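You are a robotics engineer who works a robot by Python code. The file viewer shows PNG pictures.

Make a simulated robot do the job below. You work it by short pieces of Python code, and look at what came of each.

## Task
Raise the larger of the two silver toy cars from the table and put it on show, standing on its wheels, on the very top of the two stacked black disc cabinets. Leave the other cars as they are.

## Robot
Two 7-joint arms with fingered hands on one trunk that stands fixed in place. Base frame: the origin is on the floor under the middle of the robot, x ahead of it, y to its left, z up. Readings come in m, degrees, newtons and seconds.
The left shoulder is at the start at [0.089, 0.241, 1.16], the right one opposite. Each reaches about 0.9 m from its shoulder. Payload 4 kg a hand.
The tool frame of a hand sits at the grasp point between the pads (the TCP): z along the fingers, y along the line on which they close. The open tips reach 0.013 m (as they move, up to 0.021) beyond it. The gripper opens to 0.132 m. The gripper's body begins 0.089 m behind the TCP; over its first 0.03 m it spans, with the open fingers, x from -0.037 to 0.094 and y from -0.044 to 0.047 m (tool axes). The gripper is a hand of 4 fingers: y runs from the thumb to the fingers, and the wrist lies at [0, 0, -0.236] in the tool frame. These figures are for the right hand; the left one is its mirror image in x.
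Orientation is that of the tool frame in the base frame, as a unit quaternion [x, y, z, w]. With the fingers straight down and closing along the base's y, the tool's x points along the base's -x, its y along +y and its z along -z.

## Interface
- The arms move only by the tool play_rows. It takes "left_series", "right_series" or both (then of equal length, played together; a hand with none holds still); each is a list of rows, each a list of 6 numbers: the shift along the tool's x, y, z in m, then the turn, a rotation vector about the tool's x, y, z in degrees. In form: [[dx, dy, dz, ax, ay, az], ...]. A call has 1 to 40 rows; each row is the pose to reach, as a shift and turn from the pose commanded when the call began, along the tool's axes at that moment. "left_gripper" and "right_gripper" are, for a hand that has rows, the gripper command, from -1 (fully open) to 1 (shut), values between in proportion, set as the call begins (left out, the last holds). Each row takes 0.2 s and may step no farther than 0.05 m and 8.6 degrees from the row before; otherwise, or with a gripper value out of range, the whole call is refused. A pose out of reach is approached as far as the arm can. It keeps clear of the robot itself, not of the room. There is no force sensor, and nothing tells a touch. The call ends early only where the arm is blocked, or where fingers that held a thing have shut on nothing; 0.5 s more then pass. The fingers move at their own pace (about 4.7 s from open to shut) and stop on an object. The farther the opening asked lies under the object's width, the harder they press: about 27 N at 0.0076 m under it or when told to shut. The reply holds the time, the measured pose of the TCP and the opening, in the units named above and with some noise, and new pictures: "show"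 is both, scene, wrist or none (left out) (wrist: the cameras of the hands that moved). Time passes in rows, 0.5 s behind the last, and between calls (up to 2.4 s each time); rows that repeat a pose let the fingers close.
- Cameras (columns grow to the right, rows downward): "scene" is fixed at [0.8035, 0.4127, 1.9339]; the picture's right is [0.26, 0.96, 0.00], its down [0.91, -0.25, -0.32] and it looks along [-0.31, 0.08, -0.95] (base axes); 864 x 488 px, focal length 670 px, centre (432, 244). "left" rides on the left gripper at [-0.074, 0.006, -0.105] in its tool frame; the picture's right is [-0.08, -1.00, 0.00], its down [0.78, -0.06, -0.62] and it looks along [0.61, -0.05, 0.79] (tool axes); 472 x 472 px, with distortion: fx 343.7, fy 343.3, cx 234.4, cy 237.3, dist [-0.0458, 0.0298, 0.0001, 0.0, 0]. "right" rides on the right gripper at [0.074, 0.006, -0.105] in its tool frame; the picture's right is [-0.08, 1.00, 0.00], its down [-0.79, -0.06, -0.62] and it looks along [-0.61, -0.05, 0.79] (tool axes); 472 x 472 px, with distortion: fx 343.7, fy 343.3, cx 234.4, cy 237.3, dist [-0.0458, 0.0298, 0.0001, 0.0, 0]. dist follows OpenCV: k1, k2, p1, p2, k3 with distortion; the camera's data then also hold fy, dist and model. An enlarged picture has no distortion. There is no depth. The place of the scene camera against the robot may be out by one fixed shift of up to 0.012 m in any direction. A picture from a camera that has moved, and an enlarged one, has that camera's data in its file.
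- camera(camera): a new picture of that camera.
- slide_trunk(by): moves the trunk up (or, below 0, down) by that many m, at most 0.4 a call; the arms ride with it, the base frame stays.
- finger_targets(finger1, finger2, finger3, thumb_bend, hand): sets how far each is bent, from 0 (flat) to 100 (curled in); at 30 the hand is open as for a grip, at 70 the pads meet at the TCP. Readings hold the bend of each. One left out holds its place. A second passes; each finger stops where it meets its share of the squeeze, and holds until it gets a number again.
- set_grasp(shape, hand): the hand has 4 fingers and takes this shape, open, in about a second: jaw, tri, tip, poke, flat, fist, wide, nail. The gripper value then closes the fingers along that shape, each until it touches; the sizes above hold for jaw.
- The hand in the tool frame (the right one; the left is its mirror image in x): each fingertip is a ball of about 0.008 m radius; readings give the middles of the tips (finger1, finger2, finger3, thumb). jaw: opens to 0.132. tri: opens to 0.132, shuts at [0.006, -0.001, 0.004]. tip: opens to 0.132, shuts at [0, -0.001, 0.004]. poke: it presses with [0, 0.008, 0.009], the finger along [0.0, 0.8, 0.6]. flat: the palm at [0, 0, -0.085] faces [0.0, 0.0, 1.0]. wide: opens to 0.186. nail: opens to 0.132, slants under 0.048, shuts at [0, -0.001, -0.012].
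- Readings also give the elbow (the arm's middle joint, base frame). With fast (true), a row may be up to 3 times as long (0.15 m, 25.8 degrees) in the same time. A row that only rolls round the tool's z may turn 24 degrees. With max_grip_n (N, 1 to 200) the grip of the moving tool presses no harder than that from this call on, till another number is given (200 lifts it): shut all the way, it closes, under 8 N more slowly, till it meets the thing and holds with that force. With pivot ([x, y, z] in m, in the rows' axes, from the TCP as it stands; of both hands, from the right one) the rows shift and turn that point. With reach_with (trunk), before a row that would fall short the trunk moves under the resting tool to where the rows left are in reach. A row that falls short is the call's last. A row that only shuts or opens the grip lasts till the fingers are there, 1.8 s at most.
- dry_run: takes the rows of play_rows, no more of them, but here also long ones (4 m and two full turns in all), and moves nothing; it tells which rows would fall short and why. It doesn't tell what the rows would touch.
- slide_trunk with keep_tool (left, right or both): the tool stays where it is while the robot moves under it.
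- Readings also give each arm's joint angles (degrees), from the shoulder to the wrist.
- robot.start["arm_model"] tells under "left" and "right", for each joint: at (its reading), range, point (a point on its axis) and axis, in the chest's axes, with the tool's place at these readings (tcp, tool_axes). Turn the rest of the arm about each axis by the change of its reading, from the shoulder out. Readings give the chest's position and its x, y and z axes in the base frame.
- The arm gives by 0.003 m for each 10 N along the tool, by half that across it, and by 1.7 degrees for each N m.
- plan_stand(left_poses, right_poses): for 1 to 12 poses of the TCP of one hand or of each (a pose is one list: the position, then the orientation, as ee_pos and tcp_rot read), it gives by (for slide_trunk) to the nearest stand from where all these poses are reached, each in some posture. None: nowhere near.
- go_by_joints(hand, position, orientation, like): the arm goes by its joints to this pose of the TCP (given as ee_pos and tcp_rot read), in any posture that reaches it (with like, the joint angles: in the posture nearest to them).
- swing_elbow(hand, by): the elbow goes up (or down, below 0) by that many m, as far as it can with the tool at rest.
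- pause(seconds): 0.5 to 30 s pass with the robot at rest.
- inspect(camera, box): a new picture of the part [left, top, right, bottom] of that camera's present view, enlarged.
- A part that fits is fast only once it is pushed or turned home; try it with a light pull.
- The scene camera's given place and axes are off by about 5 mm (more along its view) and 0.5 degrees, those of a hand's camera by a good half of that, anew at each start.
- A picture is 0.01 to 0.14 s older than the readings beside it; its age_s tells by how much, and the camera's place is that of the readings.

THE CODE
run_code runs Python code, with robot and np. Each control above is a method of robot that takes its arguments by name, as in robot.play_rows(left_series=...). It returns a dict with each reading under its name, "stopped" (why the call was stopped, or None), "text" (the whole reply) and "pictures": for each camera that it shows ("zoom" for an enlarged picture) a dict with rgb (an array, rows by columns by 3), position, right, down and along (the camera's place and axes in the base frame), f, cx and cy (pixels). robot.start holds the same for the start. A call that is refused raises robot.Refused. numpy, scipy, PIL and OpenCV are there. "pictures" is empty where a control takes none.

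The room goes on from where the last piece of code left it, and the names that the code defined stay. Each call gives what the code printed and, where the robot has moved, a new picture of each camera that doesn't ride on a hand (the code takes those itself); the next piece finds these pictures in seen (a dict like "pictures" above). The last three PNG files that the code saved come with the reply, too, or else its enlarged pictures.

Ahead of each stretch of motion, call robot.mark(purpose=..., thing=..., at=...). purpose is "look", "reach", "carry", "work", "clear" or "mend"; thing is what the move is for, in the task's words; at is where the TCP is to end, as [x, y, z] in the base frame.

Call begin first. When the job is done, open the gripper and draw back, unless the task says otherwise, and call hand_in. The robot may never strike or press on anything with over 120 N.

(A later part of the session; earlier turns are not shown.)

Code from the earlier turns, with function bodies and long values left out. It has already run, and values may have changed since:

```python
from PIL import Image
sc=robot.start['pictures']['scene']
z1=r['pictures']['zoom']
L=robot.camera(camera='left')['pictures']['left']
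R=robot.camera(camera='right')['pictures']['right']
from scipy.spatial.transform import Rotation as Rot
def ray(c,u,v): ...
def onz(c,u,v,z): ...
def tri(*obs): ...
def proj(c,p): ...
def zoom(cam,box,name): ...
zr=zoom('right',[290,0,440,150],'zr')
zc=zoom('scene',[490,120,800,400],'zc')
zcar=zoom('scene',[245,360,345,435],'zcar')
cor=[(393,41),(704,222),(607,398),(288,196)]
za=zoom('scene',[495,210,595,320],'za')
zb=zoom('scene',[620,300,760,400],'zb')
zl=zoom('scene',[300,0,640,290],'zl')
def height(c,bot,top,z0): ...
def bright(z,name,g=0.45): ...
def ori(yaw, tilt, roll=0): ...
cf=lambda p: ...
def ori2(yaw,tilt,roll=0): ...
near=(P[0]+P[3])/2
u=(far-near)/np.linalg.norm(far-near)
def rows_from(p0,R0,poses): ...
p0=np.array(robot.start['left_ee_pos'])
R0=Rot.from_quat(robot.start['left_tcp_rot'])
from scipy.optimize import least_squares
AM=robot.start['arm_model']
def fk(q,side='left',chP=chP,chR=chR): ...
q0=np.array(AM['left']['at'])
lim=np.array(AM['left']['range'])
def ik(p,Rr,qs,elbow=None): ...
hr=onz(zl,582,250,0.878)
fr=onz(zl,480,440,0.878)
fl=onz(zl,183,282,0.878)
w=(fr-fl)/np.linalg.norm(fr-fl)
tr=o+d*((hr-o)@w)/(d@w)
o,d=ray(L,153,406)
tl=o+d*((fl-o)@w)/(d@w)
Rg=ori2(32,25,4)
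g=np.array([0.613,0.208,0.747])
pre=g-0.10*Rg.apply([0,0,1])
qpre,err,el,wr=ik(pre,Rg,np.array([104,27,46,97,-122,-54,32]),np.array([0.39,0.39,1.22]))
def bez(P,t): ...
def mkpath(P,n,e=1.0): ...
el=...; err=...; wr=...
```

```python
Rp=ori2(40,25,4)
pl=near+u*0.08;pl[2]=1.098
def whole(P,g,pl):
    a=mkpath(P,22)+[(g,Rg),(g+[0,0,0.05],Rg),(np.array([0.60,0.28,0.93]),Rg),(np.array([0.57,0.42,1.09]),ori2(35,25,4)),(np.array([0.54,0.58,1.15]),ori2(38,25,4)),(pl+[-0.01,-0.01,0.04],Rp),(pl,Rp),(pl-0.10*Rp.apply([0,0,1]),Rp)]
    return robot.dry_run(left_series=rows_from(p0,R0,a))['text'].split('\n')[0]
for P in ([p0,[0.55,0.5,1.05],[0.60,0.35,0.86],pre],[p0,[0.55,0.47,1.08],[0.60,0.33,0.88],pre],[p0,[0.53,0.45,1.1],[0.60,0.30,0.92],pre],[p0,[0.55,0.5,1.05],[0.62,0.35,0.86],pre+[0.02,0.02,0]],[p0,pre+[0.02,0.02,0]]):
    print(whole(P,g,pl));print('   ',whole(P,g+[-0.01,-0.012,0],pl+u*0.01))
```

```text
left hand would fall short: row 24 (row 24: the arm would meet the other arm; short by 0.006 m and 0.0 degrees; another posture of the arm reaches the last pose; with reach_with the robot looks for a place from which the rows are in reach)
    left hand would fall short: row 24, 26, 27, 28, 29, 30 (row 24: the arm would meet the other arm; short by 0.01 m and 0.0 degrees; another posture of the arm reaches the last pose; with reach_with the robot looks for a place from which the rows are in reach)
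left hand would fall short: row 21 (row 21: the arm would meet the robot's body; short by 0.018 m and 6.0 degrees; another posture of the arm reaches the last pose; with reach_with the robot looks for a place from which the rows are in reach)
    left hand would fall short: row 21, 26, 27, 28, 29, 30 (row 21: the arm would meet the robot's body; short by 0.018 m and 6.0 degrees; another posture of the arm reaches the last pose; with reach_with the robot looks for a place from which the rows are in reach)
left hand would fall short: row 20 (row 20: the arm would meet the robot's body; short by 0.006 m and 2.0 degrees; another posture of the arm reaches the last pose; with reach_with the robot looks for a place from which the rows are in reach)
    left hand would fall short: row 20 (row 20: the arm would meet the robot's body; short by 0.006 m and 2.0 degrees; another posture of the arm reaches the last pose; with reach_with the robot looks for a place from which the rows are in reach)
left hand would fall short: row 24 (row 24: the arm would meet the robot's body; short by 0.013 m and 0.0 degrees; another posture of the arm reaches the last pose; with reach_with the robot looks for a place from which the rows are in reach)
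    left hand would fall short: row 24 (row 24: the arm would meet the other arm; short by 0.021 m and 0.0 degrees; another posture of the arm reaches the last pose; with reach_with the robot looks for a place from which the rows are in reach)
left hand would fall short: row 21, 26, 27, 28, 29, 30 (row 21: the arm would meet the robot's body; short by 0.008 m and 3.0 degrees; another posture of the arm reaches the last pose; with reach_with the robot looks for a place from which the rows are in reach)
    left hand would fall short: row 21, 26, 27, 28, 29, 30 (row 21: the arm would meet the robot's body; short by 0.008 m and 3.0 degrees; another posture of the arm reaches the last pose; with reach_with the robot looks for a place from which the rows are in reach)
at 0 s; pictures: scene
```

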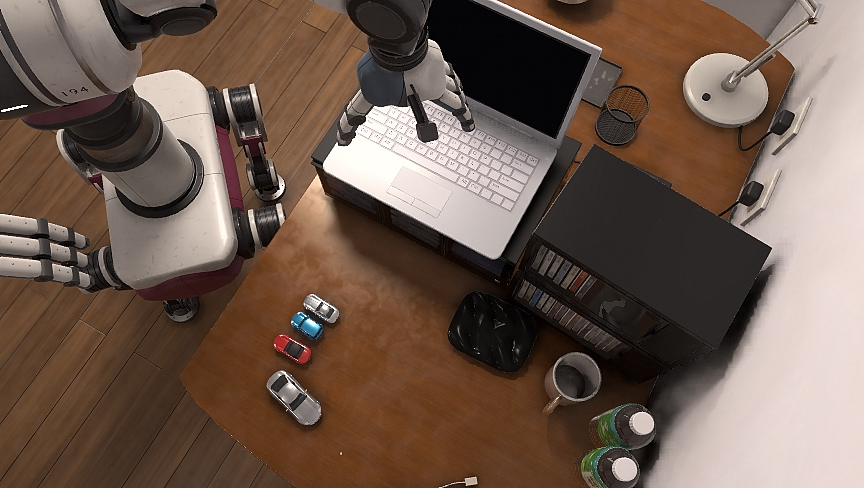

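```python
HP=np.array([[-0.031,0.082,0.013],[0.031,0.111,-0.005],[0,-0.085,0.013],[0.04,0.085,-0.06],[-0.04,0.085,-0.06],[0.02,-0.085,-0.06],[-0.02,-0.085,-0.06],[-0.094,0.025,-0.1],[-0.094,-0.02,-0.1]])
hl=np.radians(42);lw=np.array([np.cos(hl),np.sin(hl),0]);lb=np.array([-lw[1],lw[0],0])
def dbox(p,o,e1,e2,r1,r2,rz):
    a=(p-o)@e1;b=(p-o)@e2
    f=lambda v,r:max(r[0]-v,0,v-r[1])
    return np.linalg.norm([f(a,r1),f(b,r2),f(p[2],rz)])
def clear(p,Rr):
    W=p+Rr.apply(HP)
    return (min(dbox(x,fl,lw,lb,(-0.03,0.38),(-0.01,0.26),(0,0.885)) for x in W),min(dbox(x,fl,lw,lb,(-0.01,0.36),(0.23,0.31),(0,1.14)) for x in W),min(dbox(x,near,u,np.array([-u[1],u[0],0]),(0,0.28),(-0.085,0.085),(0,1.075)) for x in W),W[:,2].min())
rh=np.array([[0.49,0.11,1.235],[0.49,0.11,1.32],[0.41,0.05,1.34]])
def segd(a,b,p):
    t=np.clip((p-a)@(b-a)/((b-a)@(b-a)),0,1);return np.linalg.norm(a+t*(b-a)-p)
for tgt in ([0.574,0.191,0.837],[0.58,0.20,0.88],[0.59,0.21,0.90],[0.59,0.22,0.93],[0.59,0.23,0.96]):
  for ey in (0.30,0.35,0.40):
    qq,err,el,wr=ik(np.array(tgt),Rg,qpre,np.array([0.39,ey,tgt[2]+0.40]))
    cs=[];ds=[]
    for t in np.linspace(0,1,41):
        p,Rr,pts=fk(q0+(qq-q0)*t);cs.append(clear(p,Rr)+(p[2],));ds.append(min(segd(pts[3],pts[5],x) for x in rh))
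    print(tgt,qq,el,np.min(cs,0).round(3),round(min(ds),3))
```

```text
[0.574, 0.191, 0.837] [ 126.1   19.6   33.8  112.6 -110.8  -48.5   41.2] [0.392 0.342 1.289] [0.047 0.125 0.067 0.81  0.837] 0.153
[0.574, 0.191, 0.837] [ 120.8   26.    41.9  112.6 -113.4  -56.4   37.1] [0.392 0.374 1.259] [0.036 0.126 0.085 0.798 0.832] 0.166
[0.574, 0.191, 0.837] [ 116.1   30.1   48.4  112.6 -115.6  -62.1   34.1] [0.389 0.395 1.233] [0.031 0.127 0.099 0.787 0.826] 0.175
[0.58, 0.2, 0.88] [ 134.3   18.7   30.7  113.8 -102.7  -44.8   35.6] [0.372 0.338 1.331] [0.068 0.126 0.068 0.853 0.879] 0.129
[0.58, 0.2, 0.88] [ 129.3   25.4   38.5  113.8 -105.9  -53.3   32.8] [0.375 0.372 1.302] [0.057 0.127 0.085 0.839 0.874] 0.138
[0.58, 0.2, 0.88] [ 124.7   30.    45.1  113.8 -108.4  -59.5   30.5] [0.375 0.395 1.276] [0.05  0.128 0.099 0.827 0.867] 0.144
[0.59, 0.21, 0.9] [138.1  18.   28.1 112.6 -97.4 -41.9  30.6] [0.361 0.335 1.349] [0.081 0.128 0.064 0.875 0.9  ] 0.12
[0.59, 0.21, 0.9] [ 133.4   25.1   36.   112.6 -101.3  -50.7   28.6] [0.365 0.371 1.321] [0.069 0.128 0.08  0.861 0.894] 0.128
[0.59, 0.21, 0.9] [ 128.8   29.9   42.8  112.6 -104.2  -57.3   26.7] [0.366 0.396 1.296] [0.062 0.128 0.094 0.847 0.886] 0.132
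[0.59, 0.22, 0.93] [143.8  17.4  25.3 113.5 -90.9 -39.5  25.1] [0.342 0.332 1.376] [0.097 0.128 0.065 0.905 0.929] 0.109
[0.59, 0.22, 0.93] [139.4  24.8  33.1 113.5 -95.6 -48.6  24.3] [0.347 0.371 1.349] [0.084 0.128 0.08  0.89  0.922] 0.113
[0.59, 0.22, 0.93] [135.1  30.   39.9 113.5 -99.  -55.5  23.2] [0.35  0.397 1.323] [0.076 0.128 0.093 0.876 0.914] 0.115
[0.59, 0.23, 0.96] [149.3  16.7  22.6 113.8 -83.5 -37.7  18.3] [0.321 0.33  1.399] [0.114 0.13  0.066 0.935 0.959] 0.1
[0.59, 0.23, 0.96] [145.2  24.4  30.4 113.8 -89.5 -46.9  19.1] [0.327 0.37  1.373] [0.101 0.129 0.08  0.92  0.951] 0.1
[0.59, 0.23, 0.96] [141.   30.   37.2 113.8 -93.5 -54.   18.9] [0.332 0.398 1.349] [0.092 0.129 0.093 0.904 0.941] 0.101
at 0 s; pictures: none, as the robot has not moved
```

```python
tgt=np.array([0.562,0.188,0.872])
qq,err,el,wr=ik(tgt,Rg,qpre,np.array([0.39,0.35,tgt[2]+0.40]))
cs=[];ds=[]
for t in np.linspace(0,1,41):
    p,Rr,pts=fk(q0+(qq-q0)*t);cs.append(clear(p,Rr));ds.append(min(segd(pts[3],pts[5],x) for x in rh))
print(qq,el,np.min(cs,0).round(3),min(ds))
assert np.min(cs)>0.04
robot.mark(purpose='reach',thing='the larger silver toy car',at=[0.613,0.208,0.747])
r=robot.go_by_joints(hand='left',position=tgt.tolist(),orientation=Rg.as_quat().tolist(),like=qq.tolist())
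print(r['text'])
L1=robot.camera(camera='left')['pictures']['left'];Image.fromarray(L1['rgb']).resize((944,944),Image.LANCZOS).save('L1.png')
```

```text
[ 127.3   25.5   40.8  116.7 -108.9  -56.3   37.1] [0.379 0.372 1.292] [0.05  0.126 0.095 0.829] 0.14130123904928837
time_s: 3.2
left_ee_pos: [0.5612, 0.1869, 0.8725]
left_tcp_rot: [0.936, 0.277, 0.218, -0.026]
left_width: 0.1316
left_shape: jaw
left_bend: [30.0, 30.0, 30.0, 30.0]
left_fingertips: [[-0.0232, 0.0734, 0.0047], [0.0004, 0.0745, 0.0047], [0.0226, 0.0734, 0.0054], [-0.0002, -0.0758, 0.0046]]
left_joint angles: [129.3, 23.7, 38.1, 116.7, -108.0, -53.5, 38.1]
left_elbow: [0.3797, 0.362, 1.304]
right_ee_pos: [0.4905, 0.0349, 1.241]
right_tcp_rot: [0.0, 1.0, 0.0, 0.001]
right_width: 0.1319
right_shape: jaw
right_bend: [30.0, 30.0, 30.0, 30.0]
right_fingertips: [[0.023, 0.0738, 0.0049], [-0.0007, 0.074, 0.0053], [-0.0236, 0.0741, 0.0051], [-0.0002, -0.0749, 0.0037]]
right_joint angles: [161.3, -5.5, 47.6, 68.0, -16.4, -89.1, -44.2]
right_elbow: [0.2624, -0.1863, 1.4494]
trunk travel left (down, up): [-0.174, 0.177]
chest position: [0.0695, 0.001, 1.1622]
chest axes: [[0.9886, 0.0, -0.1503], [0.0, 1.0, -0.0001], [0.1503, 0.0, 0.9886]]
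at 3 s; pictures: scene, L1.png
```

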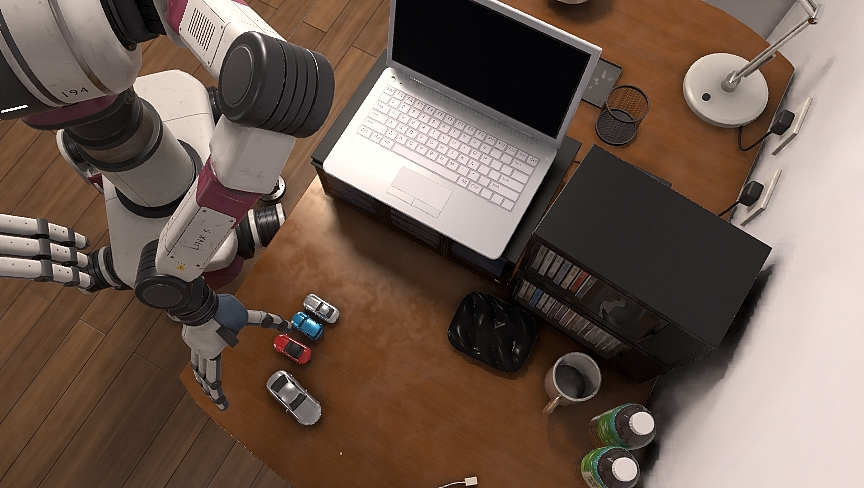

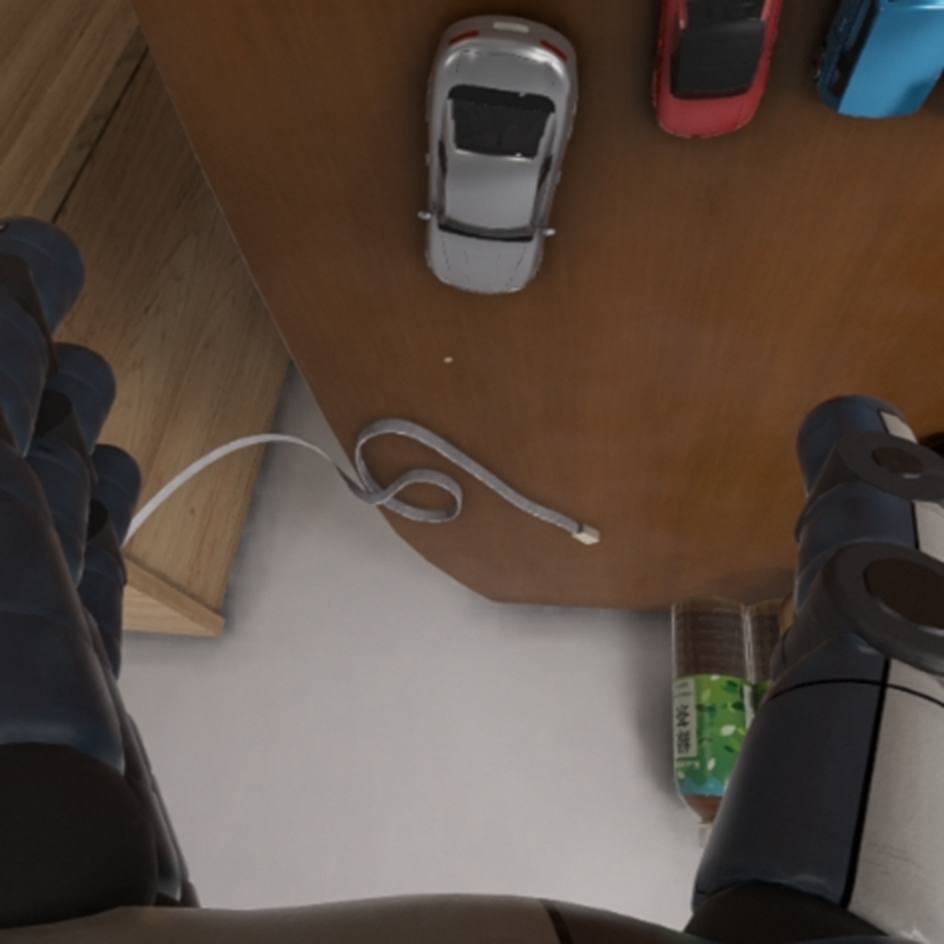

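```python
st1=r
zl1=zoom('left',[155,0,345,190],'zl1')
zs=zoom('scene',[320,430,500,488],'zs')
zh=zoom('scene',[160,280,330,430],'zh')
h2=lambda u,v:(u/2-0.25,v/2-0.25)
for n,a,b,c in [('mirL',(501,202),(215,323),(550,232)),('mirR',(381,326),(140,372),(424,215))]:
    print(n,'S+L',tri((zcar,*a),(L1,*h2(*c))),'R+L',tri((zr,*b),(L1,*h2(*c))),'all',tri((zcar,*a),(zr,*b),(L1,*h2(*c))))
print('speck',tri((sc,341,453),(L1,*h2(448,359))),tri((R,363,158),(L1,*h2(448,359))))
print('plug',tri((sc,471,482),(L1,*h2(587,535))))
Rl=Rot.from_quat(st1['left_tcp_rot']);
for t in st1['left_fingertips']:
    w_=st1['left_ee_pos']+Rl.apply(t);print(w_.round(4),proj(zh,w_).round(0),(proj(L1,w_)*2).round(0))
```

```text
mirL S+L (array([0.6131, 0.2387, 0.7416]), [0.0051, 0.0051]) R+L (array([0.6119, 0.2438, 0.7389]), [0.0004, 0.0004]) all (array([0.6124, 0.2399, 0.7422]), [0.0065, 0.0028, 0.0038])
mirR S+L (array([0.6377, 0.2004, 0.74  ]), [0.0038, 0.0038]) R+L (array([0.6365, 0.2043, 0.7389]), [0.0003, 0.0003]) all (array([0.6369, 0.2016, 0.7408]), [0.0052, 0.0028, 0.0025])
speck (array([0.7303, 0.2718, 0.7177]), [0.0037, 0.0037]) (array([0.7282, 0.2744, 0.7177]), [0.0003, 0.0003])
plug (array([0.8338, 0.4756, 0.7246]), [0.0047, 0.0047])
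[0.5845 0.1139 0.8637] [326. 335.] [ 42. 274.]
[0.6028 0.1249 0.8738] [348. 364.] [ 74. 394.]
[0.6192 0.1372 0.8824] [374. 389.] [110. 484.]
[0.5227 0.2517 0.8628] [580. 140.] [849. 441.]
at 3 s; pictures: zl1.png, zs.png, zh.png
```

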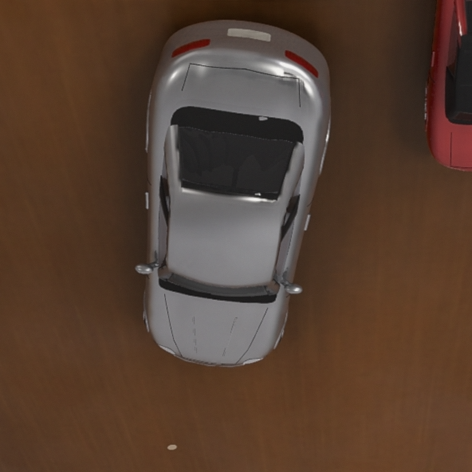

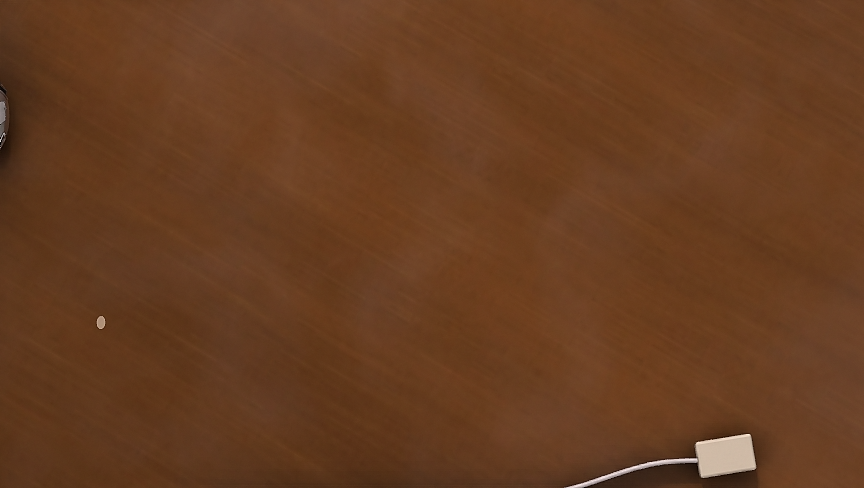

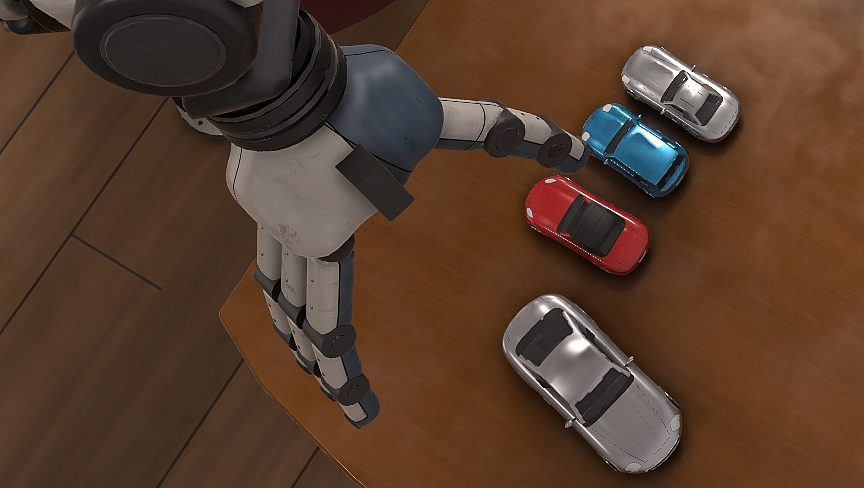

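```python
def adj(c,e):
    c=dict(c);M=np.array([c['right'],c['down'],c['along']]).T
    c['position']=np.array(c['position'])+M@e[:3]
    M2=M@Rot.from_rotvec(e[3:],degrees=True).as_matrix()
    c['right'],c['down'],c['along']=M2.T;return c
PTS={'mirL':[('S',zcar,501,202),('R',zr,215,323),('L',zl1,294,289)],
'mirR':[('S',zcar,381,326),('R',zr,140,372),('L',zl1,144,269)],
'speck':[('S',zs,101,322),('R',R,363,158),('L',zl1,172,447)],
'trunkR':[('S',zcar,256,150),('L',zl1,190,64)],'trunkL':[('S',zcar,326,77),('L',zl1,298,77)],
'roofR':[('S',zcar,320,213),('L',zl1,181,191)],'roofL':[('S',zcar,389,143),('L',zl1,277,202)],
'hanR':[('S',zcar,335,281),('L',zl1,146,201)],'hanL':[('S',zcar,459,154),('L',zl1,308,222)],
'plug':[('S',zs,726,456),('L',L1,*h2(587,537))],
'lampL':[('S',zcar,593,325),('R',zr,227,384)],'lampR':[('S',zcar,509,413),('R',zr,179,414)],
'redL':[('S',z1,351,188),('R',zr,193,93)],'blue':[('S',z1,381,149),('R',zr,248,44)],
'tp1':[('S',zl,378,367),('L',L,198,35)],'tp2':[('S',zl,292,322),('L',L,256,103)]}
tipsW=[st1['left_ee_pos']+Rl.apply(t) for t in st1['left_fingertips']]
KN=[(tipsW[2],'S',zh,364,408,0.001),(tipsW[3],'S',zh,572,155,0.001),(tipsW[0],'L',L1,*h2(32,267),0.001),(tipsW[1],'L',L1,*h2(72,387),0.001),(tipsW[2],'L',L1,*h2(105,480),0.001),(tipsW[3],'L',L1,*h2(850,442),0.001)]
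def BA(PTS,KN):
    names=list(PTS);X0=[tri(*[o[1:] for o in PTS[n]])[0] for n in names]
    sg={'S':[.008]*3+[.4]*3,'L':[.002]*3+[.25]*3,'R':[.002]*3+[.25]*3}
    def res(x):
        E={k:x[6*i:6*i+6] for i,k in enumerate('SLR')};out=[]
        for k in 'SLR': out+=list(E[k]/sg[k])
        def e1(p,k,c,u_,v_,s=None):
            cc=adj(c,E[k]);dist=np.linalg.norm(p-cc['position'])
            if s is None: s=0.0004 if k=='S' else 0.0003+0.001*dist
            return list((proj(cc,p)-[u_,v_])/c['f']*dist/s)
        for i,n in enumerate(names):
            for o in PTS[n]: out+=e1(x[18+3*i:21+3*i],*o)
        for o in KN: out+=e1(*o)
        return out
    s=least_squares(res,np.r_[np.zeros(18),np.ravel(X0)],x_scale='jac')
    sd=np.sqrt(np.diag(np.linalg.inv(s.jac.T@s.jac)))
    E={k:s.x[6*i:6*i+6] for i,k in enumerate('SLR')};X={n:s.x[18+3*i:21+3*i] for i,n in enumerate(names)}
    print('cost',s.cost,{k:v.round(4) for k,v in E.items()})
    for i,n in enumerate(names): print(n,X[n].round(4),sd[18+3*i:21+3*i].round(4))
    return E,X
E,X=BA(PTS,KN)
```

```text
cost 9.25143392872037 {'S': array([ 0.002 , -0.0019,  0.0064,  0.1563,  0.1459,  0.4229]), 'L': array([ 8.000e-04,  2.000e-04,  1.400e-03, -3.384e-01, -1.637e-01,
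        5.830e-02]), 'R': array([ 0.    , -0.0001, -0.0004, -0.0059,  0.0901, -0.0079])}
mirL [0.6099 0.2417 0.7454] [0.0008 0.0006 0.0013]
mirR [0.6332 0.204  0.7454] [0.0008 0.0006 0.0013]
speck [0.7261 0.2743 0.7228] [0.0011 0.0008 0.0014]
trunkR [0.5781 0.1807 0.7415] [0.0008 0.0005 0.0015]
trunkL [0.5642 0.2024 0.7414] [0.0007 0.0005 0.0015]
roofR [0.6007 0.1954 0.7506] [0.0008 0.0005 0.0013]
roofL [0.5876 0.2167 0.7499] [0.0007 0.0005 0.0013]
hanR [0.6175 0.1937 0.7396] [0.0008 0.0006 0.0013]
hanL [0.5937 0.2324 0.7392] [0.0008 0.0006 0.0014]
plug [0.8298 0.4761 0.7311] [0.0015 0.0013 0.002 ]
lampL [0.6471 0.2571 0.7382] [0.0009 0.0007 0.0021]
lampR [0.6632 0.231  0.7388] [0.0009 0.0007 0.0021]
redL [0.5    0.2192 0.7325] [0.0008 0.0006 0.0025]
blue [0.4812 0.2427 0.734 ] [0.0008 0.0006 0.0025]
tp1 [0.4148 0.5347 0.8847] [0.0019 0.0012 0.0061]
tp2 [0.3509 0.4644 0.8983] [0.003  0.0009 0.0076]
at 3 s; pictures: none, as the robot has not moved
```

```python
zcA=adj(zc,E['S']);zbA=adj(zb,E['S']);zaA=adj(za,E['S'])
print(height(zbA,(186,409),(566,235),0.721),height(zaA,(263,381),(380,99),0.721))
P=[onz(zcA,*c,1.069) for c in cor];print(np.round(P,3))
near=(P[0]+P[3])/2;far=(P[1]+P[2])/2;u=(far-near)/np.linalg.norm(far-near);print(near,u,np.degrees(np.arctan2(u[1],u[0])))
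cp,cR=tgt.copy(),Rg
g=np.array([0.6086,0.216,0.7495])
for s in (0.075,0.085,0.095,0.105):
    pl=near+u*s;pl[2]=1.098
    CP=[g,g+[0,0.0,0.14],[0.57,0.36,1.19],pl+[-0.06,-0.17,0.07],pl+[-0.012,-0.012,0.04]]
    a=[(g,Rg)]+[(bez(CP,t),ori2(32+8*t,25,4)) for t in np.linspace(0,1,25)[1:]]+[(pl,Rp),(pl-0.10*Rp.apply([0,0,1]),Rp)]
    print(s,robot.dry_run(left_series=rows_from(cp,cR,a))['text'].split('\n')[0])
```

```text
(array([0.755 , 0.8117, 0.721 ]), array([0.7528, 0.8114, 1.0673])) (array([0.5377, 0.6341, 0.721 ]), array([0.5374, 0.6337, 1.0665]))
[[0.434 0.759 1.069]
 [0.646 0.937 1.069]
 [0.753 0.809 1.069]
 [0.538 0.633 1.069]]
[0.48600374 0.69629124 1.069     ] [0.77003758 0.63799853 0.        ] 39.64273621898643
0.075 every row is in reach
0.085 every row is in reach
0.095 every row is in reach
0.105 every row is in reach
at 3 s; pictures: scene
```

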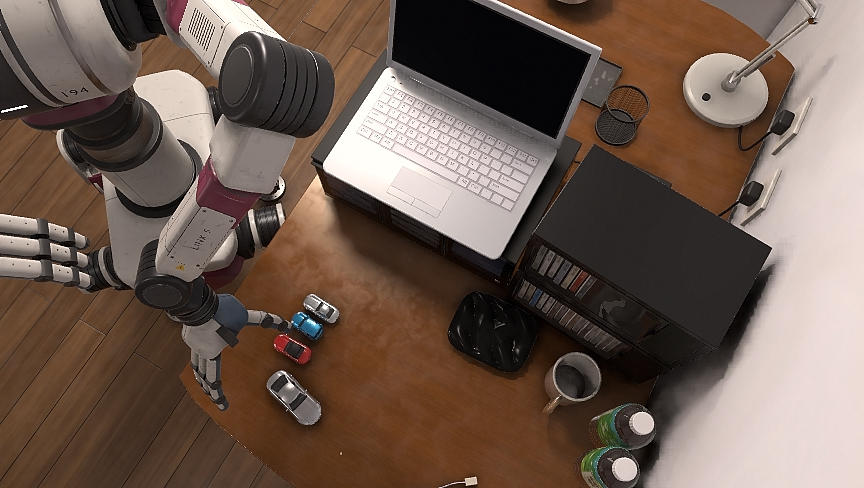

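```python
def brief(r):
    print({k:r[k] for k in ('stopped','time_s','left_ee_pos','left_tcp_rot','left_width','left_bend','left_joint angles','left_elbow','chest position')})
    Rl=Rot.from_quat(r['left_tcp_rot']);print('tips tool',r['left_fingertips']);print('tips',[(r['left_ee_pos']+Rl.apply(t)).round(4).tolist() for t in r['left_fingertips']])
def play(poses,**k):
    global cp,cR
    r=robot.play_rows(left_series=[[float(x) for x in row] for row in rows_from(cp,cR,poses)],**k)
    cp,cR=np.array(poses[-1][0],float),poses[-1][1]
    brief(r)
    if r['stopped'] or 'short' in r['text']: print(r['text'])
    return r
sm=lambda t:t*t*(3-2*t)
robot.mark(purpose='reach',thing='the larger silver toy car',at=g.tolist())
r=robot.set_grasp(shape='tri',hand='left');brief(r)
mid=g-0.032*Rg.apply([0,0,1])
a0=cp.copy()
st2=play([(a0+(mid-a0)*sm(t),Rg) for t in np.linspace(0,1,10)[1:]],left_gripper=-0.12)
L2=robot.camera(camera='left')['pictures']['left'];Image.fromarray(L2['rgb']).resize((944,944),Image.LANCZOS).save('L2.png')
zh2=zoom('scene',[220,330,350,440],'zh2')
```

```text
{'stopped': None, 'time_s': 4.2, 'left_ee_pos': [0.5613, 0.1873, 0.8723], 'left_tcp_rot': [0.936, 0.277, 0.217, -0.027], 'left_width': 0.1316, 'left_bend': [30.0, 30.0, 1.0, 29.0], 'left_joint angles': [129.4, 23.7, 38.0, 116.7, -107.9, -53.5, 38.1], 'left_elbow': [0.3797, 0.362, 1.304], 'chest position': [0.0696, 0.0009, 1.1622]}
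tips tool [[-0.0232, 0.0734, 0.0047], [0.0004, 0.0745, 0.0047], [0.0225, 0.1017, -0.0108], [-0.0002, -0.0758, 0.0046]]
tips [[0.5846, 0.1143, 0.8634], [0.6029, 0.1253, 0.8734], [0.6279, 0.1109, 0.8986], [0.5228, 0.252, 0.8628]]
{'stopped': None, 'time_s': 6.4, 'left_ee_pos': [0.5972, 0.2103, 0.7786], 'left_tcp_rot': [0.936, 0.277, 0.217, -0.027], 'left_width': 0.0737, 'left_bend': [48.0, 48.0, 4.0, 48.0], 'left_joint angles': [116.1, 21.8, 34.2, 104.3, -117.2, -47.0, 39.4], 'left_elbow': [0.4062, 0.3535, 1.2357], 'chest position': [0.0693, 0.0009, 1.1626]}
tips tool [[-0.0226, 0.0453, 0.0055], [0.0004, 0.045, 0.0046], [0.023, 0.098, -0.0082], [-0.0008, -0.046, 0.0039]]
tips [[0.6063, 0.1615, 0.7673], [0.6231, 0.1733, 0.7777], [0.6632, 0.1377, 0.8025], [0.5737, 0.2494, 0.7715]]
at 6 s; pictures: scene, L2.png, zh2.png
```

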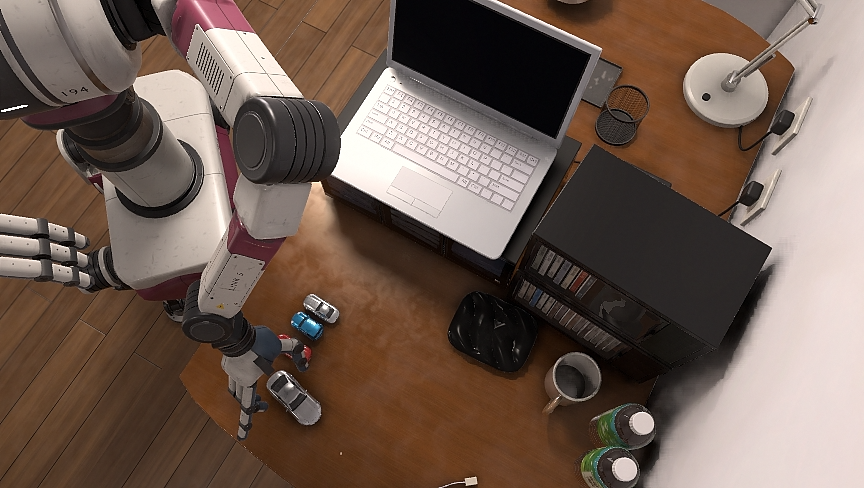

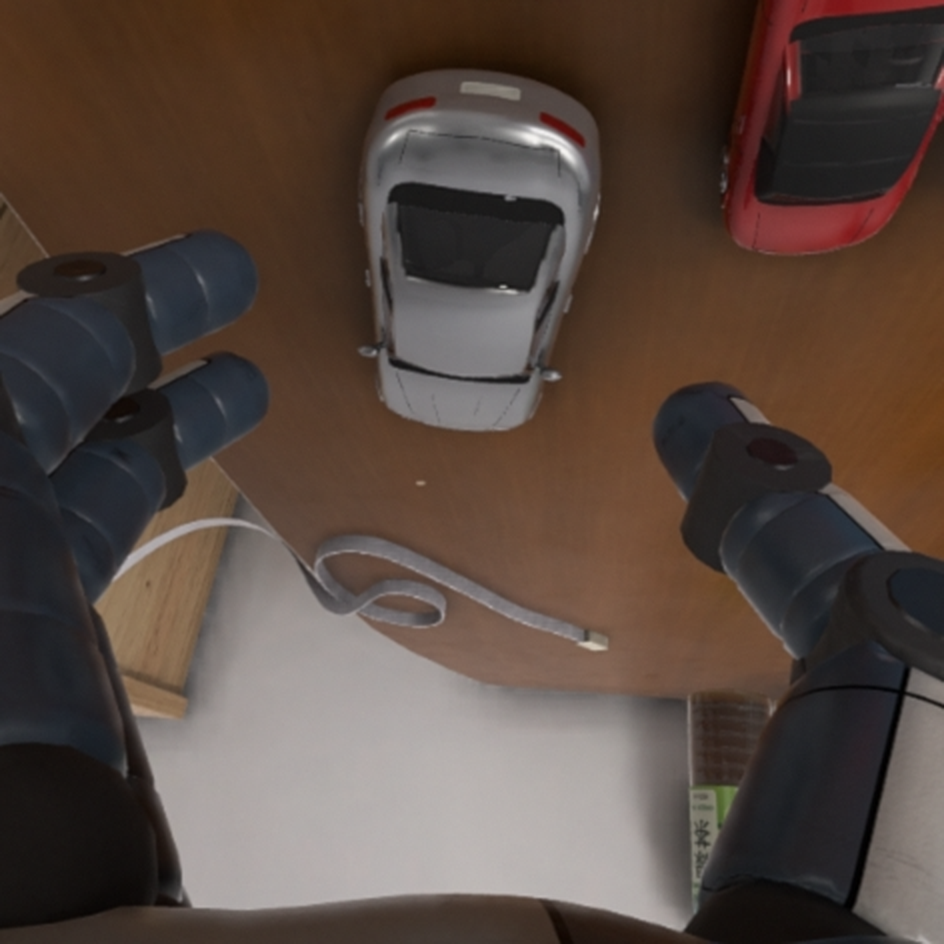

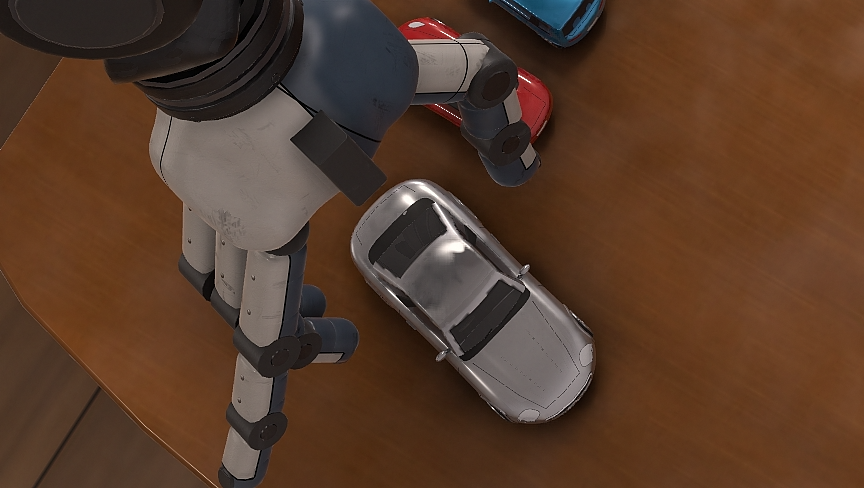

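```python
for n,p in {'mirL':(551,376),'mirR':(368,351),'speck':(420,483),'trunkR':(410,132),'trunkL':(557,150),'roofR':(406,276),'roofL':(529,291),'hanR':(367,278),'hanL':(568,303),'plug':(596,640)}.items():
    PTS[n].append(('L',L2,*h2(*p)))
    print(n,tri(PTS[n][-1][1:],PTS[n][-2][1:]))
R2=Rot.from_quat(st2['left_tcp_rot']);t2=[st2['left_ee_pos']+R2.apply(t) for t in st2['left_fingertips']]
print([(proj(L2,t)*2).round() for t in t2],[proj(adj(zh2,E['S']),t).round() for t in t2])
KN+=[(t2[0],'L',L2,*h2(211,276),0.001),(t2[1],'L',L2,*h2(228,392),0.001),(t2[3],'L',L2,*h2(698,428),0.001),(t2[1],'S',zh2,338,339,0.001),(t2[3],'S',zh2,510,164,0.001)]
E,X=BA(PTS,KN)
def toolpt(c,st,u_,v_,x):
    Rr=Rot.from_quat(st['left_tcp_rot']);o,d=ray(c,u_,v_);o=Rr.inv().apply(o-st['left_ee_pos']);d=Rr.inv().apply(d)
    return (o+d*(x-o[0])/d[0]).round(4)
for x in (-0.032,-0.034,-0.036):print(toolpt(L2,st2,*h2(78,270),x),toolpt(L2,st2,*h2(772,452),x+0.022))
```

```text
mirL (array([0.6139, 0.2464, 0.7352]), [0.001, 0.001])
mirR (array([0.6417, 0.2071, 0.7324]), [0.0001, 0.0001])
speck (array([0.7363, 0.2803, 0.7111]), [0.0004, 0.0004])
trunkR (array([0.5898, 0.1856, 0.7163]), [0.0, 0.0])
trunkL (array([0.5711, 0.2084, 0.7214]), [0.001, 0.001])
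roofR (array([0.613 , 0.201 , 0.7299]), [0.0002, 0.0002])
roofL (array([0.596 , 0.2235, 0.7321]), [0.0008, 0.0008])
hanR (array([0.6283, 0.1975, 0.722 ]), [0.0, 0.0])
hanL (array([0.6001, 0.2389, 0.7239]), [0.001, 0.001])
plug (array([0.8483, 0.4994, 0.7147]), [0.0022, 0.0022])
[array([202., 306.]), array([220., 420.]), array([-52., 534.]), array([686., 446.])] [array([306., 312.]), array([338., 345.]), array([247., 474.]), array([511., 165.])]
cost 89.33299538553463 {'S': array([ 0.002 , -0.0031,  0.0056,  0.1001,  0.1923,  0.2648]), 'L': array([-0.0018,  0.005 ,  0.0018,  1.0573,  0.2453,  0.6149]), 'R': array([ 0.0001, -0.0004,  0.0005,  0.0583,  0.0592, -0.0911])}
mirL [0.6103 0.2426 0.7418] [0.0005 0.0005 0.0007]
mirR [0.6339 0.2043 0.741 ] [0.0006 0.0004 0.0007]
speck [0.727  0.275  0.7163] [0.0007 0.0006 0.0008]
trunkR [0.5786 0.1811 0.7372] [0.0006 0.0004 0.0009]
trunkL [0.5645 0.2031 0.7376] [0.0005 0.0004 0.0009]
roofR [0.6014 0.1958 0.746 ] [0.0006 0.0004 0.0008]
roofL [0.5881 0.2173 0.7458] [0.0005 0.0004 0.0008]
hanR [0.6181 0.1939 0.7349] [0.0006 0.0004 0.0008]
hanL [0.594  0.2332 0.735 ] [0.0005 0.0005 0.0008]
plug [0.8306 0.479  0.7197] [0.0011 0.0011 0.0011]
lampL [0.6477 0.2578 0.7336] [0.0006 0.0006 0.0018]
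lampR [0.6639 0.2316 0.7341] [0.0006 0.0006 0.0019]
redL [0.5    0.2195 0.7278] [0.0007 0.0006 0.0022]
blue [0.481  0.2431 0.7294] [0.0007 0.0006 0.0022]
tp1 [0.4243 0.5321 0.9105] [0.0012 0.0008 0.0047]
tp2 [0.3631 0.4641 0.9249] [0.0021 0.0007 0.0061]
[-0.032   0.0599 -0.0041] [-0.01   -0.0554 -0.0095]
[-0.034   0.0574 -0.0087] [-0.012  -0.0536 -0.0124]
[-0.036   0.0548 -0.0134] [-0.014  -0.0519 -0.0154]
at 6 s; pictures: none, as the robot has not moved
```

```python
def chk(st,c):
    p,Rr,pts=fk(st['left_joint angles'],'left',np.array(st['chest position']),np.array(st['chest axes']).T)
    Rm=Rot.from_quat(st['left_tcp_rot'])
    print('fk-ee (tool)',Rm.inv().apply(p-st['left_ee_pos']).round(4),'cam (tool)',Rm.inv().apply(np.array(c['position'])-st['left_ee_pos']).round(4))
chk(robot.start,L);chk(st1,L1);chk(st2,L2)
for p,x in (((211,276),-0.023),((228,392),0),((698,428),0)):print(toolpt(L2,st2,*h2(*p),x))
for p,x in (((32,267),-0.023),((72,387),0),((850,442),0)):print(toolpt(L1,st1,*h2(*p),x))
rr=robot.camera(camera='left');print(rr['text'][:600]);print({k:v for k,v in rr['pictures']['left'].items() if k!='rgb'})
```

```text
fk-ee (tool) [-0.0012  0.0009  0.0005] cam (tool) [-0.0738  0.0056 -0.1054]
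fk-ee (tool) [ 0.0018 -0.0012  0.0014] cam (tool) [-0.072   0.0055 -0.1057]
fk-ee (tool) [-0.0005 -0.0015  0.0009] cam (tool) [-0.0759  0.003  -0.106 ]
[-0.023   0.0474  0.0181]
[0.     0.0462 0.0142]
[ 0.     -0.0508  0.0122]
[-0.023   0.077   0.0082]
[0.     0.0758 0.0067]
[ 0.     -0.0761  0.0048]
taken
{'position': array([0.5002, 0.1512, 0.8427]), 'right': array([-0.5875,  0.8029, -0.101 ]), 'down': array([0.3185, 0.3441, 0.8833]), 'along': array([ 0.744 ,  0.4868, -0.4578]), 'f': 343.7, 'cx': 234.4, 'cy': 237.3, 'fy': 343.3, 'dist': array([-0.0458,  0.0298,  0.0001,  0.    ,  0.    ]), 'model': 'radial', 'age_s': 0.037}
at 6 s; pictures: none, as the robot has not moved
```

```python
S1=adj(zh,E['S']);S2=adj(zh2,E['S'])
for (a,b,x) in (((392,221),(359,205),0.05),((413,198),(386,176),0.05),((336,166),(290,137),0.05)):
    print(toolpt(S1,st1,*a,x),toolpt(S2,st2,*b,x))
print('thumb',toolpt(S1,st1,572,155,0),toolpt(S2,st2,510,164,0))
for i in range(5):
    c=robot.camera(camera='left')['pictures']['left'];print(c['position'],c['along'])
print(L2['position'],L2['along'],cp+Rg.apply([-0.074,0.006,-0.105]))
print(L1['position'],L1['along'],tgt+Rg.apply([-0.074,0.006,-0.105]))
L2b=c;Image.fromarray(c['rgb']).resize((944,944),Image.LANCZOS).save('L2b.png')
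zh3=zoom('scene',[215,345,359,426],'zh3')
```

```text
[ 0.05    0.0054 -0.0993] [ 0.05    0.0047 -0.102 ]
[ 0.05   -0.0076 -0.1007] [ 0.05   -0.0084 -0.1029]
[ 0.05    0.0057 -0.1466] [ 0.05    0.0051 -0.1521]
thumb [ 0.     -0.0772  0.0073] [ 0.     -0.0464  0.004 ]
[0.5002 0.1512 0.8427] [ 0.744   0.4868 -0.4578]
[0.5002 0.1512 0.8427] [ 0.744   0.4868 -0.4578]
[0.5002 0.1512 0.8427] [ 0.744   0.4868 -0.4578]
[0.5002 0.1512 0.8427] [ 0.744   0.4868 -0.4578]
[0.5002 0.1512 0.8427] [ 0.744   0.4868 -0.4578]
[0.5002 0.1512 0.8427] [ 0.744   0.4868 -0.4578] [0.50236131 0.1501976  0.84258268]
[0.4684 0.1279 0.938 ] [ 0.746   0.4849 -0.4563] [0.46830219 0.12764845 0.93615148]
at 6 s; pictures: L2b.png, zh3.png
```

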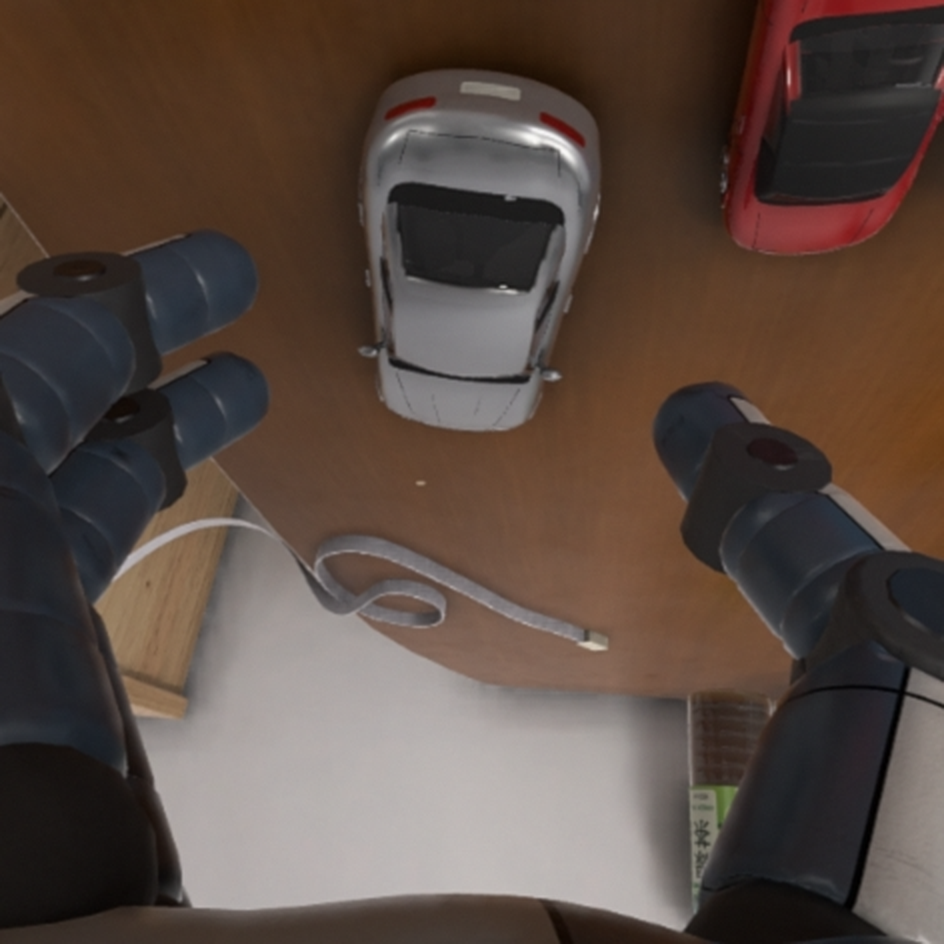

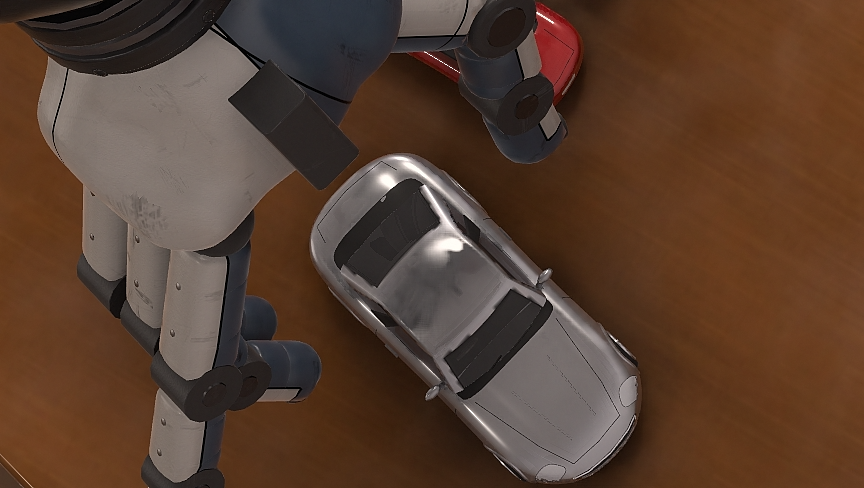

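```python
def BA2():
    names=[n for n in PTS if not n.startswith('tp')];X0=[X[n] for n in names]
    sg={'S':[.008]*3+[.4]*3,'L':[.002]*3+[.25]*3,'R':[.002]*3+[.25]*3}
    tz=Rg.apply([0,0,1])
    T1=[[-0.023,0.074,0.005],[0,0.074,0.005],[0.023,0.074,0.005],[0,-0.076,0.004]]
    T2=[[-0.023,0.045,0.005],[0,0.045,0.005],None,[0,-0.046,0.004]]
    def unpack(x):
        E={k:x[6*i:6*i+6] for i,k in enumerate('SLR')}
        h1=tgt+x[18:21];h2_=mid+x[21:24]+x[24]*tz
        return E,h1,h2_,x[25],x[26]
    def res(x):
        E,h1,h2_,ef,et=unpack(x);out=list(x[18:24]/0.001)+list(x[24:27]/0.02)
        for k in 'SLR': out+=list(E[k]/sg[k])
        def e1(p,k,c,u_,v_,s=None):
            if k=='L':
                hp=h2_ if c is L2 else h1
                c=dict(c);c['position']=hp+Rg.apply([-0.074,0.006,-0.105])
                for kk in ('right','down','along'): c[kk]=(L1[kk]+L2[kk])/2
            cc=adj(c,E[k]);dist=np.linalg.norm(p-cc['position'])
            if s is None: s=0.0003 if k=='S' else 0.0001+0.0012*dist
            return list((proj(cc,p)-[u_,v_])/c['f']*dist/s)
        for i,n in enumerate(names):
            for o in PTS[n]: out+=e1(x[27+3*i:30+3*i],*o)
        w1=[h1+Rg.apply(t) for t in T1];w2=[None if t is None else h2_+Rg.apply(t)+tz*(et if i==3 else ef) for i,t in enumerate(T2)]
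        for p,o in zip([w1[2],w1[3],w1[0],w1[1],w1[2],w1[3],w2[0],w2[1],w2[3],w2[1],w2[3]],KN): out+=e1(p,*o[1:])
        res.w2=w2
        return out
    s=least_squares(res,np.r_[np.zeros(27),np.ravel(X0)],x_scale='jac');res(s.x)
    sd=np.sqrt(np.diag(np.linalg.inv(s.jac.T@s.jac)))
    print('cost',s.cost,s.x[:18].round(4),'\n',s.x[18:27].round(4),sd[24:27].round(4));print('tips',[None if w is None else w.round(4) for w in res.w2])
    XX={n:s.x[27+3*i:30+3*i] for i,n in enumerate(names)}
    for i,n in enumerate(names): print(n,XX[n].round(4),sd[27+3*i:30+3*i].round(4))
    return unpack(s.x)[0],XX,res.w2
E,X,W2=BA2()
mm=(X['mirL']+X['mirR'])/2;tk=(X['trunkL']+X['trunkR'])/2;hd=np.arctan2(*(mm-tk)[[1,0]]);print(np.degrees(hd))
ax=np.array([np.cos(hd),np.sin(hd),0]);lat=np.array([-ax[1],ax[0],0]);c0=mm-0.0075*ax;c0[2]=0
cf=lambda p:np.round([(p-c0)@ax,(p-c0)@lat,p[2]],4)
print(c0,[cf(w+g-mid) for w in W2 if w is not None])
```

```text
cost 18.861912246881104 [ 1.700e-03 -3.600e-03 -3.000e-04  1.814e-01  2.061e-01  9.520e-02
  1.000e-03  2.800e-03  1.700e-03  8.500e-03 -8.590e-02 -7.920e-02
 -1.000e-04 -1.000e-04 -5.000e-04 -3.400e-03  1.180e-01 -4.090e-02] 
 [ 0.0002 -0.0004 -0.0002 -0.0001  0.0004  0.     -0.0007  0.0014  0.0011] [0.0017 0.0012 0.0013]
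tips [array([0.6047, 0.1622, 0.7667]), array([0.622 , 0.1738, 0.7764]), None, array([0.5734, 0.2506, 0.7713])]
mirL [0.6102 0.2425 0.7436] [0.001  0.0009 0.0015]
mirR [0.6339 0.2045 0.7433] [0.001  0.0008 0.0015]
speck [0.7272 0.2756 0.7201] [0.0013 0.0011 0.0018]
trunkR [0.5785 0.1811 0.7397] [0.001  0.0008 0.0016]
trunkL [0.5645 0.2028 0.7398] [0.0009 0.0009 0.0016]
roofR [0.6012 0.1958 0.748 ] [0.001  0.0008 0.0015]
roofL [0.5879 0.2171 0.7476] [0.001  0.0009 0.0015]
hanR [0.6181 0.1941 0.7373] [0.001  0.0008 0.0016]
hanL [0.5939 0.2329 0.737 ] [0.001  0.0009 0.0016]
plug [0.8306 0.4799 0.7251] [0.0018 0.0018 0.0024]
lampL [0.6476 0.2581 0.736 ] [0.0011 0.001  0.0022]
lampR [0.664  0.2318 0.7364] [0.0011 0.0009 0.0022]
redL [0.5    0.2195 0.7314] [0.001  0.0009 0.0025]
blue [0.481  0.243  0.7332] [0.001  0.001  0.0026]
31.979507588520118
[0.6156998  0.21951478 0.        ] [array([-0.0261, -0.0448,  0.7378]), array([-0.0053, -0.0441,  0.7475]), array([-0.0059,  0.0467,  0.7424])]
at 6 s; pictures: none, as the robot has not moved
```

```python
g=np.array([0.6106,0.2166,0.7410])
robot.mark(purpose='reach',thing='the larger silver toy car',at=g.tolist())
a0=cp.copy()
st3=play([(a0+(g-a0)*t,Rg) for t in (0.25,0.6,0.87,1.0)])
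assert st3['stopped'] is None
st4=play([(g,Rg)],left_gripper=1,max_grip_n=15)
L4=robot.camera(camera='left')['pictures']['left'];Image.fromarray(L4['rgb']).resize((944,944),Image.LANCZOS).save('L4.png')
zh4=zoom('scene',[215,350,359,431],'zh4')
```

```text
{'stopped': None, 'time_s': 7.6, 'left_ee_pos': [0.6107, 0.2154, 0.7406], 'left_tcp_rot': [0.936, 0.277, 0.217, -0.026], 'left_width': 0.0737, 'left_bend': [48.0, 48.0, 4.0, 48.0], 'left_joint angles': [110.6, 20.8, 34.0, 97.8, -119.2, -44.6, 38.7], 'left_elbow': [0.4139, 0.3475, 1.2022], 'chest position': [0.0695, 0.001, 1.1623]}
tips tool [[-0.0232, 0.0443, 0.0055], [0.0004, 0.045, 0.0046], [0.023, 0.0989, -0.0086], [-0.0008, -0.046, 0.0039]]
tips [[0.6189, 0.1671, 0.729], [0.6366, 0.1783, 0.7398], [0.677, 0.142, 0.7651], [0.5873, 0.2545, 0.7334]]
{'stopped': None, 'time_s': 9.9, 'left_ee_pos': [0.6105, 0.2156, 0.7408], 'left_tcp_rot': [0.936, 0.277, 0.217, -0.025], 'left_width': 0.0414, 'left_bend': [57.0, 58.0, 13.0, 59.0], 'left_joint angles': [110.6, 20.9, 34.0, 97.9, -119.3, -44.6, 38.8], 'left_elbow': [0.4156, 0.3505, 1.2012], 'chest position': [0.0694, 0.0008, 1.1622]}
tips tool [[-0.0226, 0.0302, 0.0051], [0.0004, 0.0294, 0.0042], [0.0229, 0.0908, -0.0024], [-0.0002, -0.0272, 0.0031]]
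tips [[0.6115, 0.1795, 0.7289], [0.628, 0.1917, 0.7393], [0.6748, 0.1501, 0.7592], [0.5972, 0.239, 0.7359]]
at 10 s; pictures: scene, L4.png, zh4.png
```

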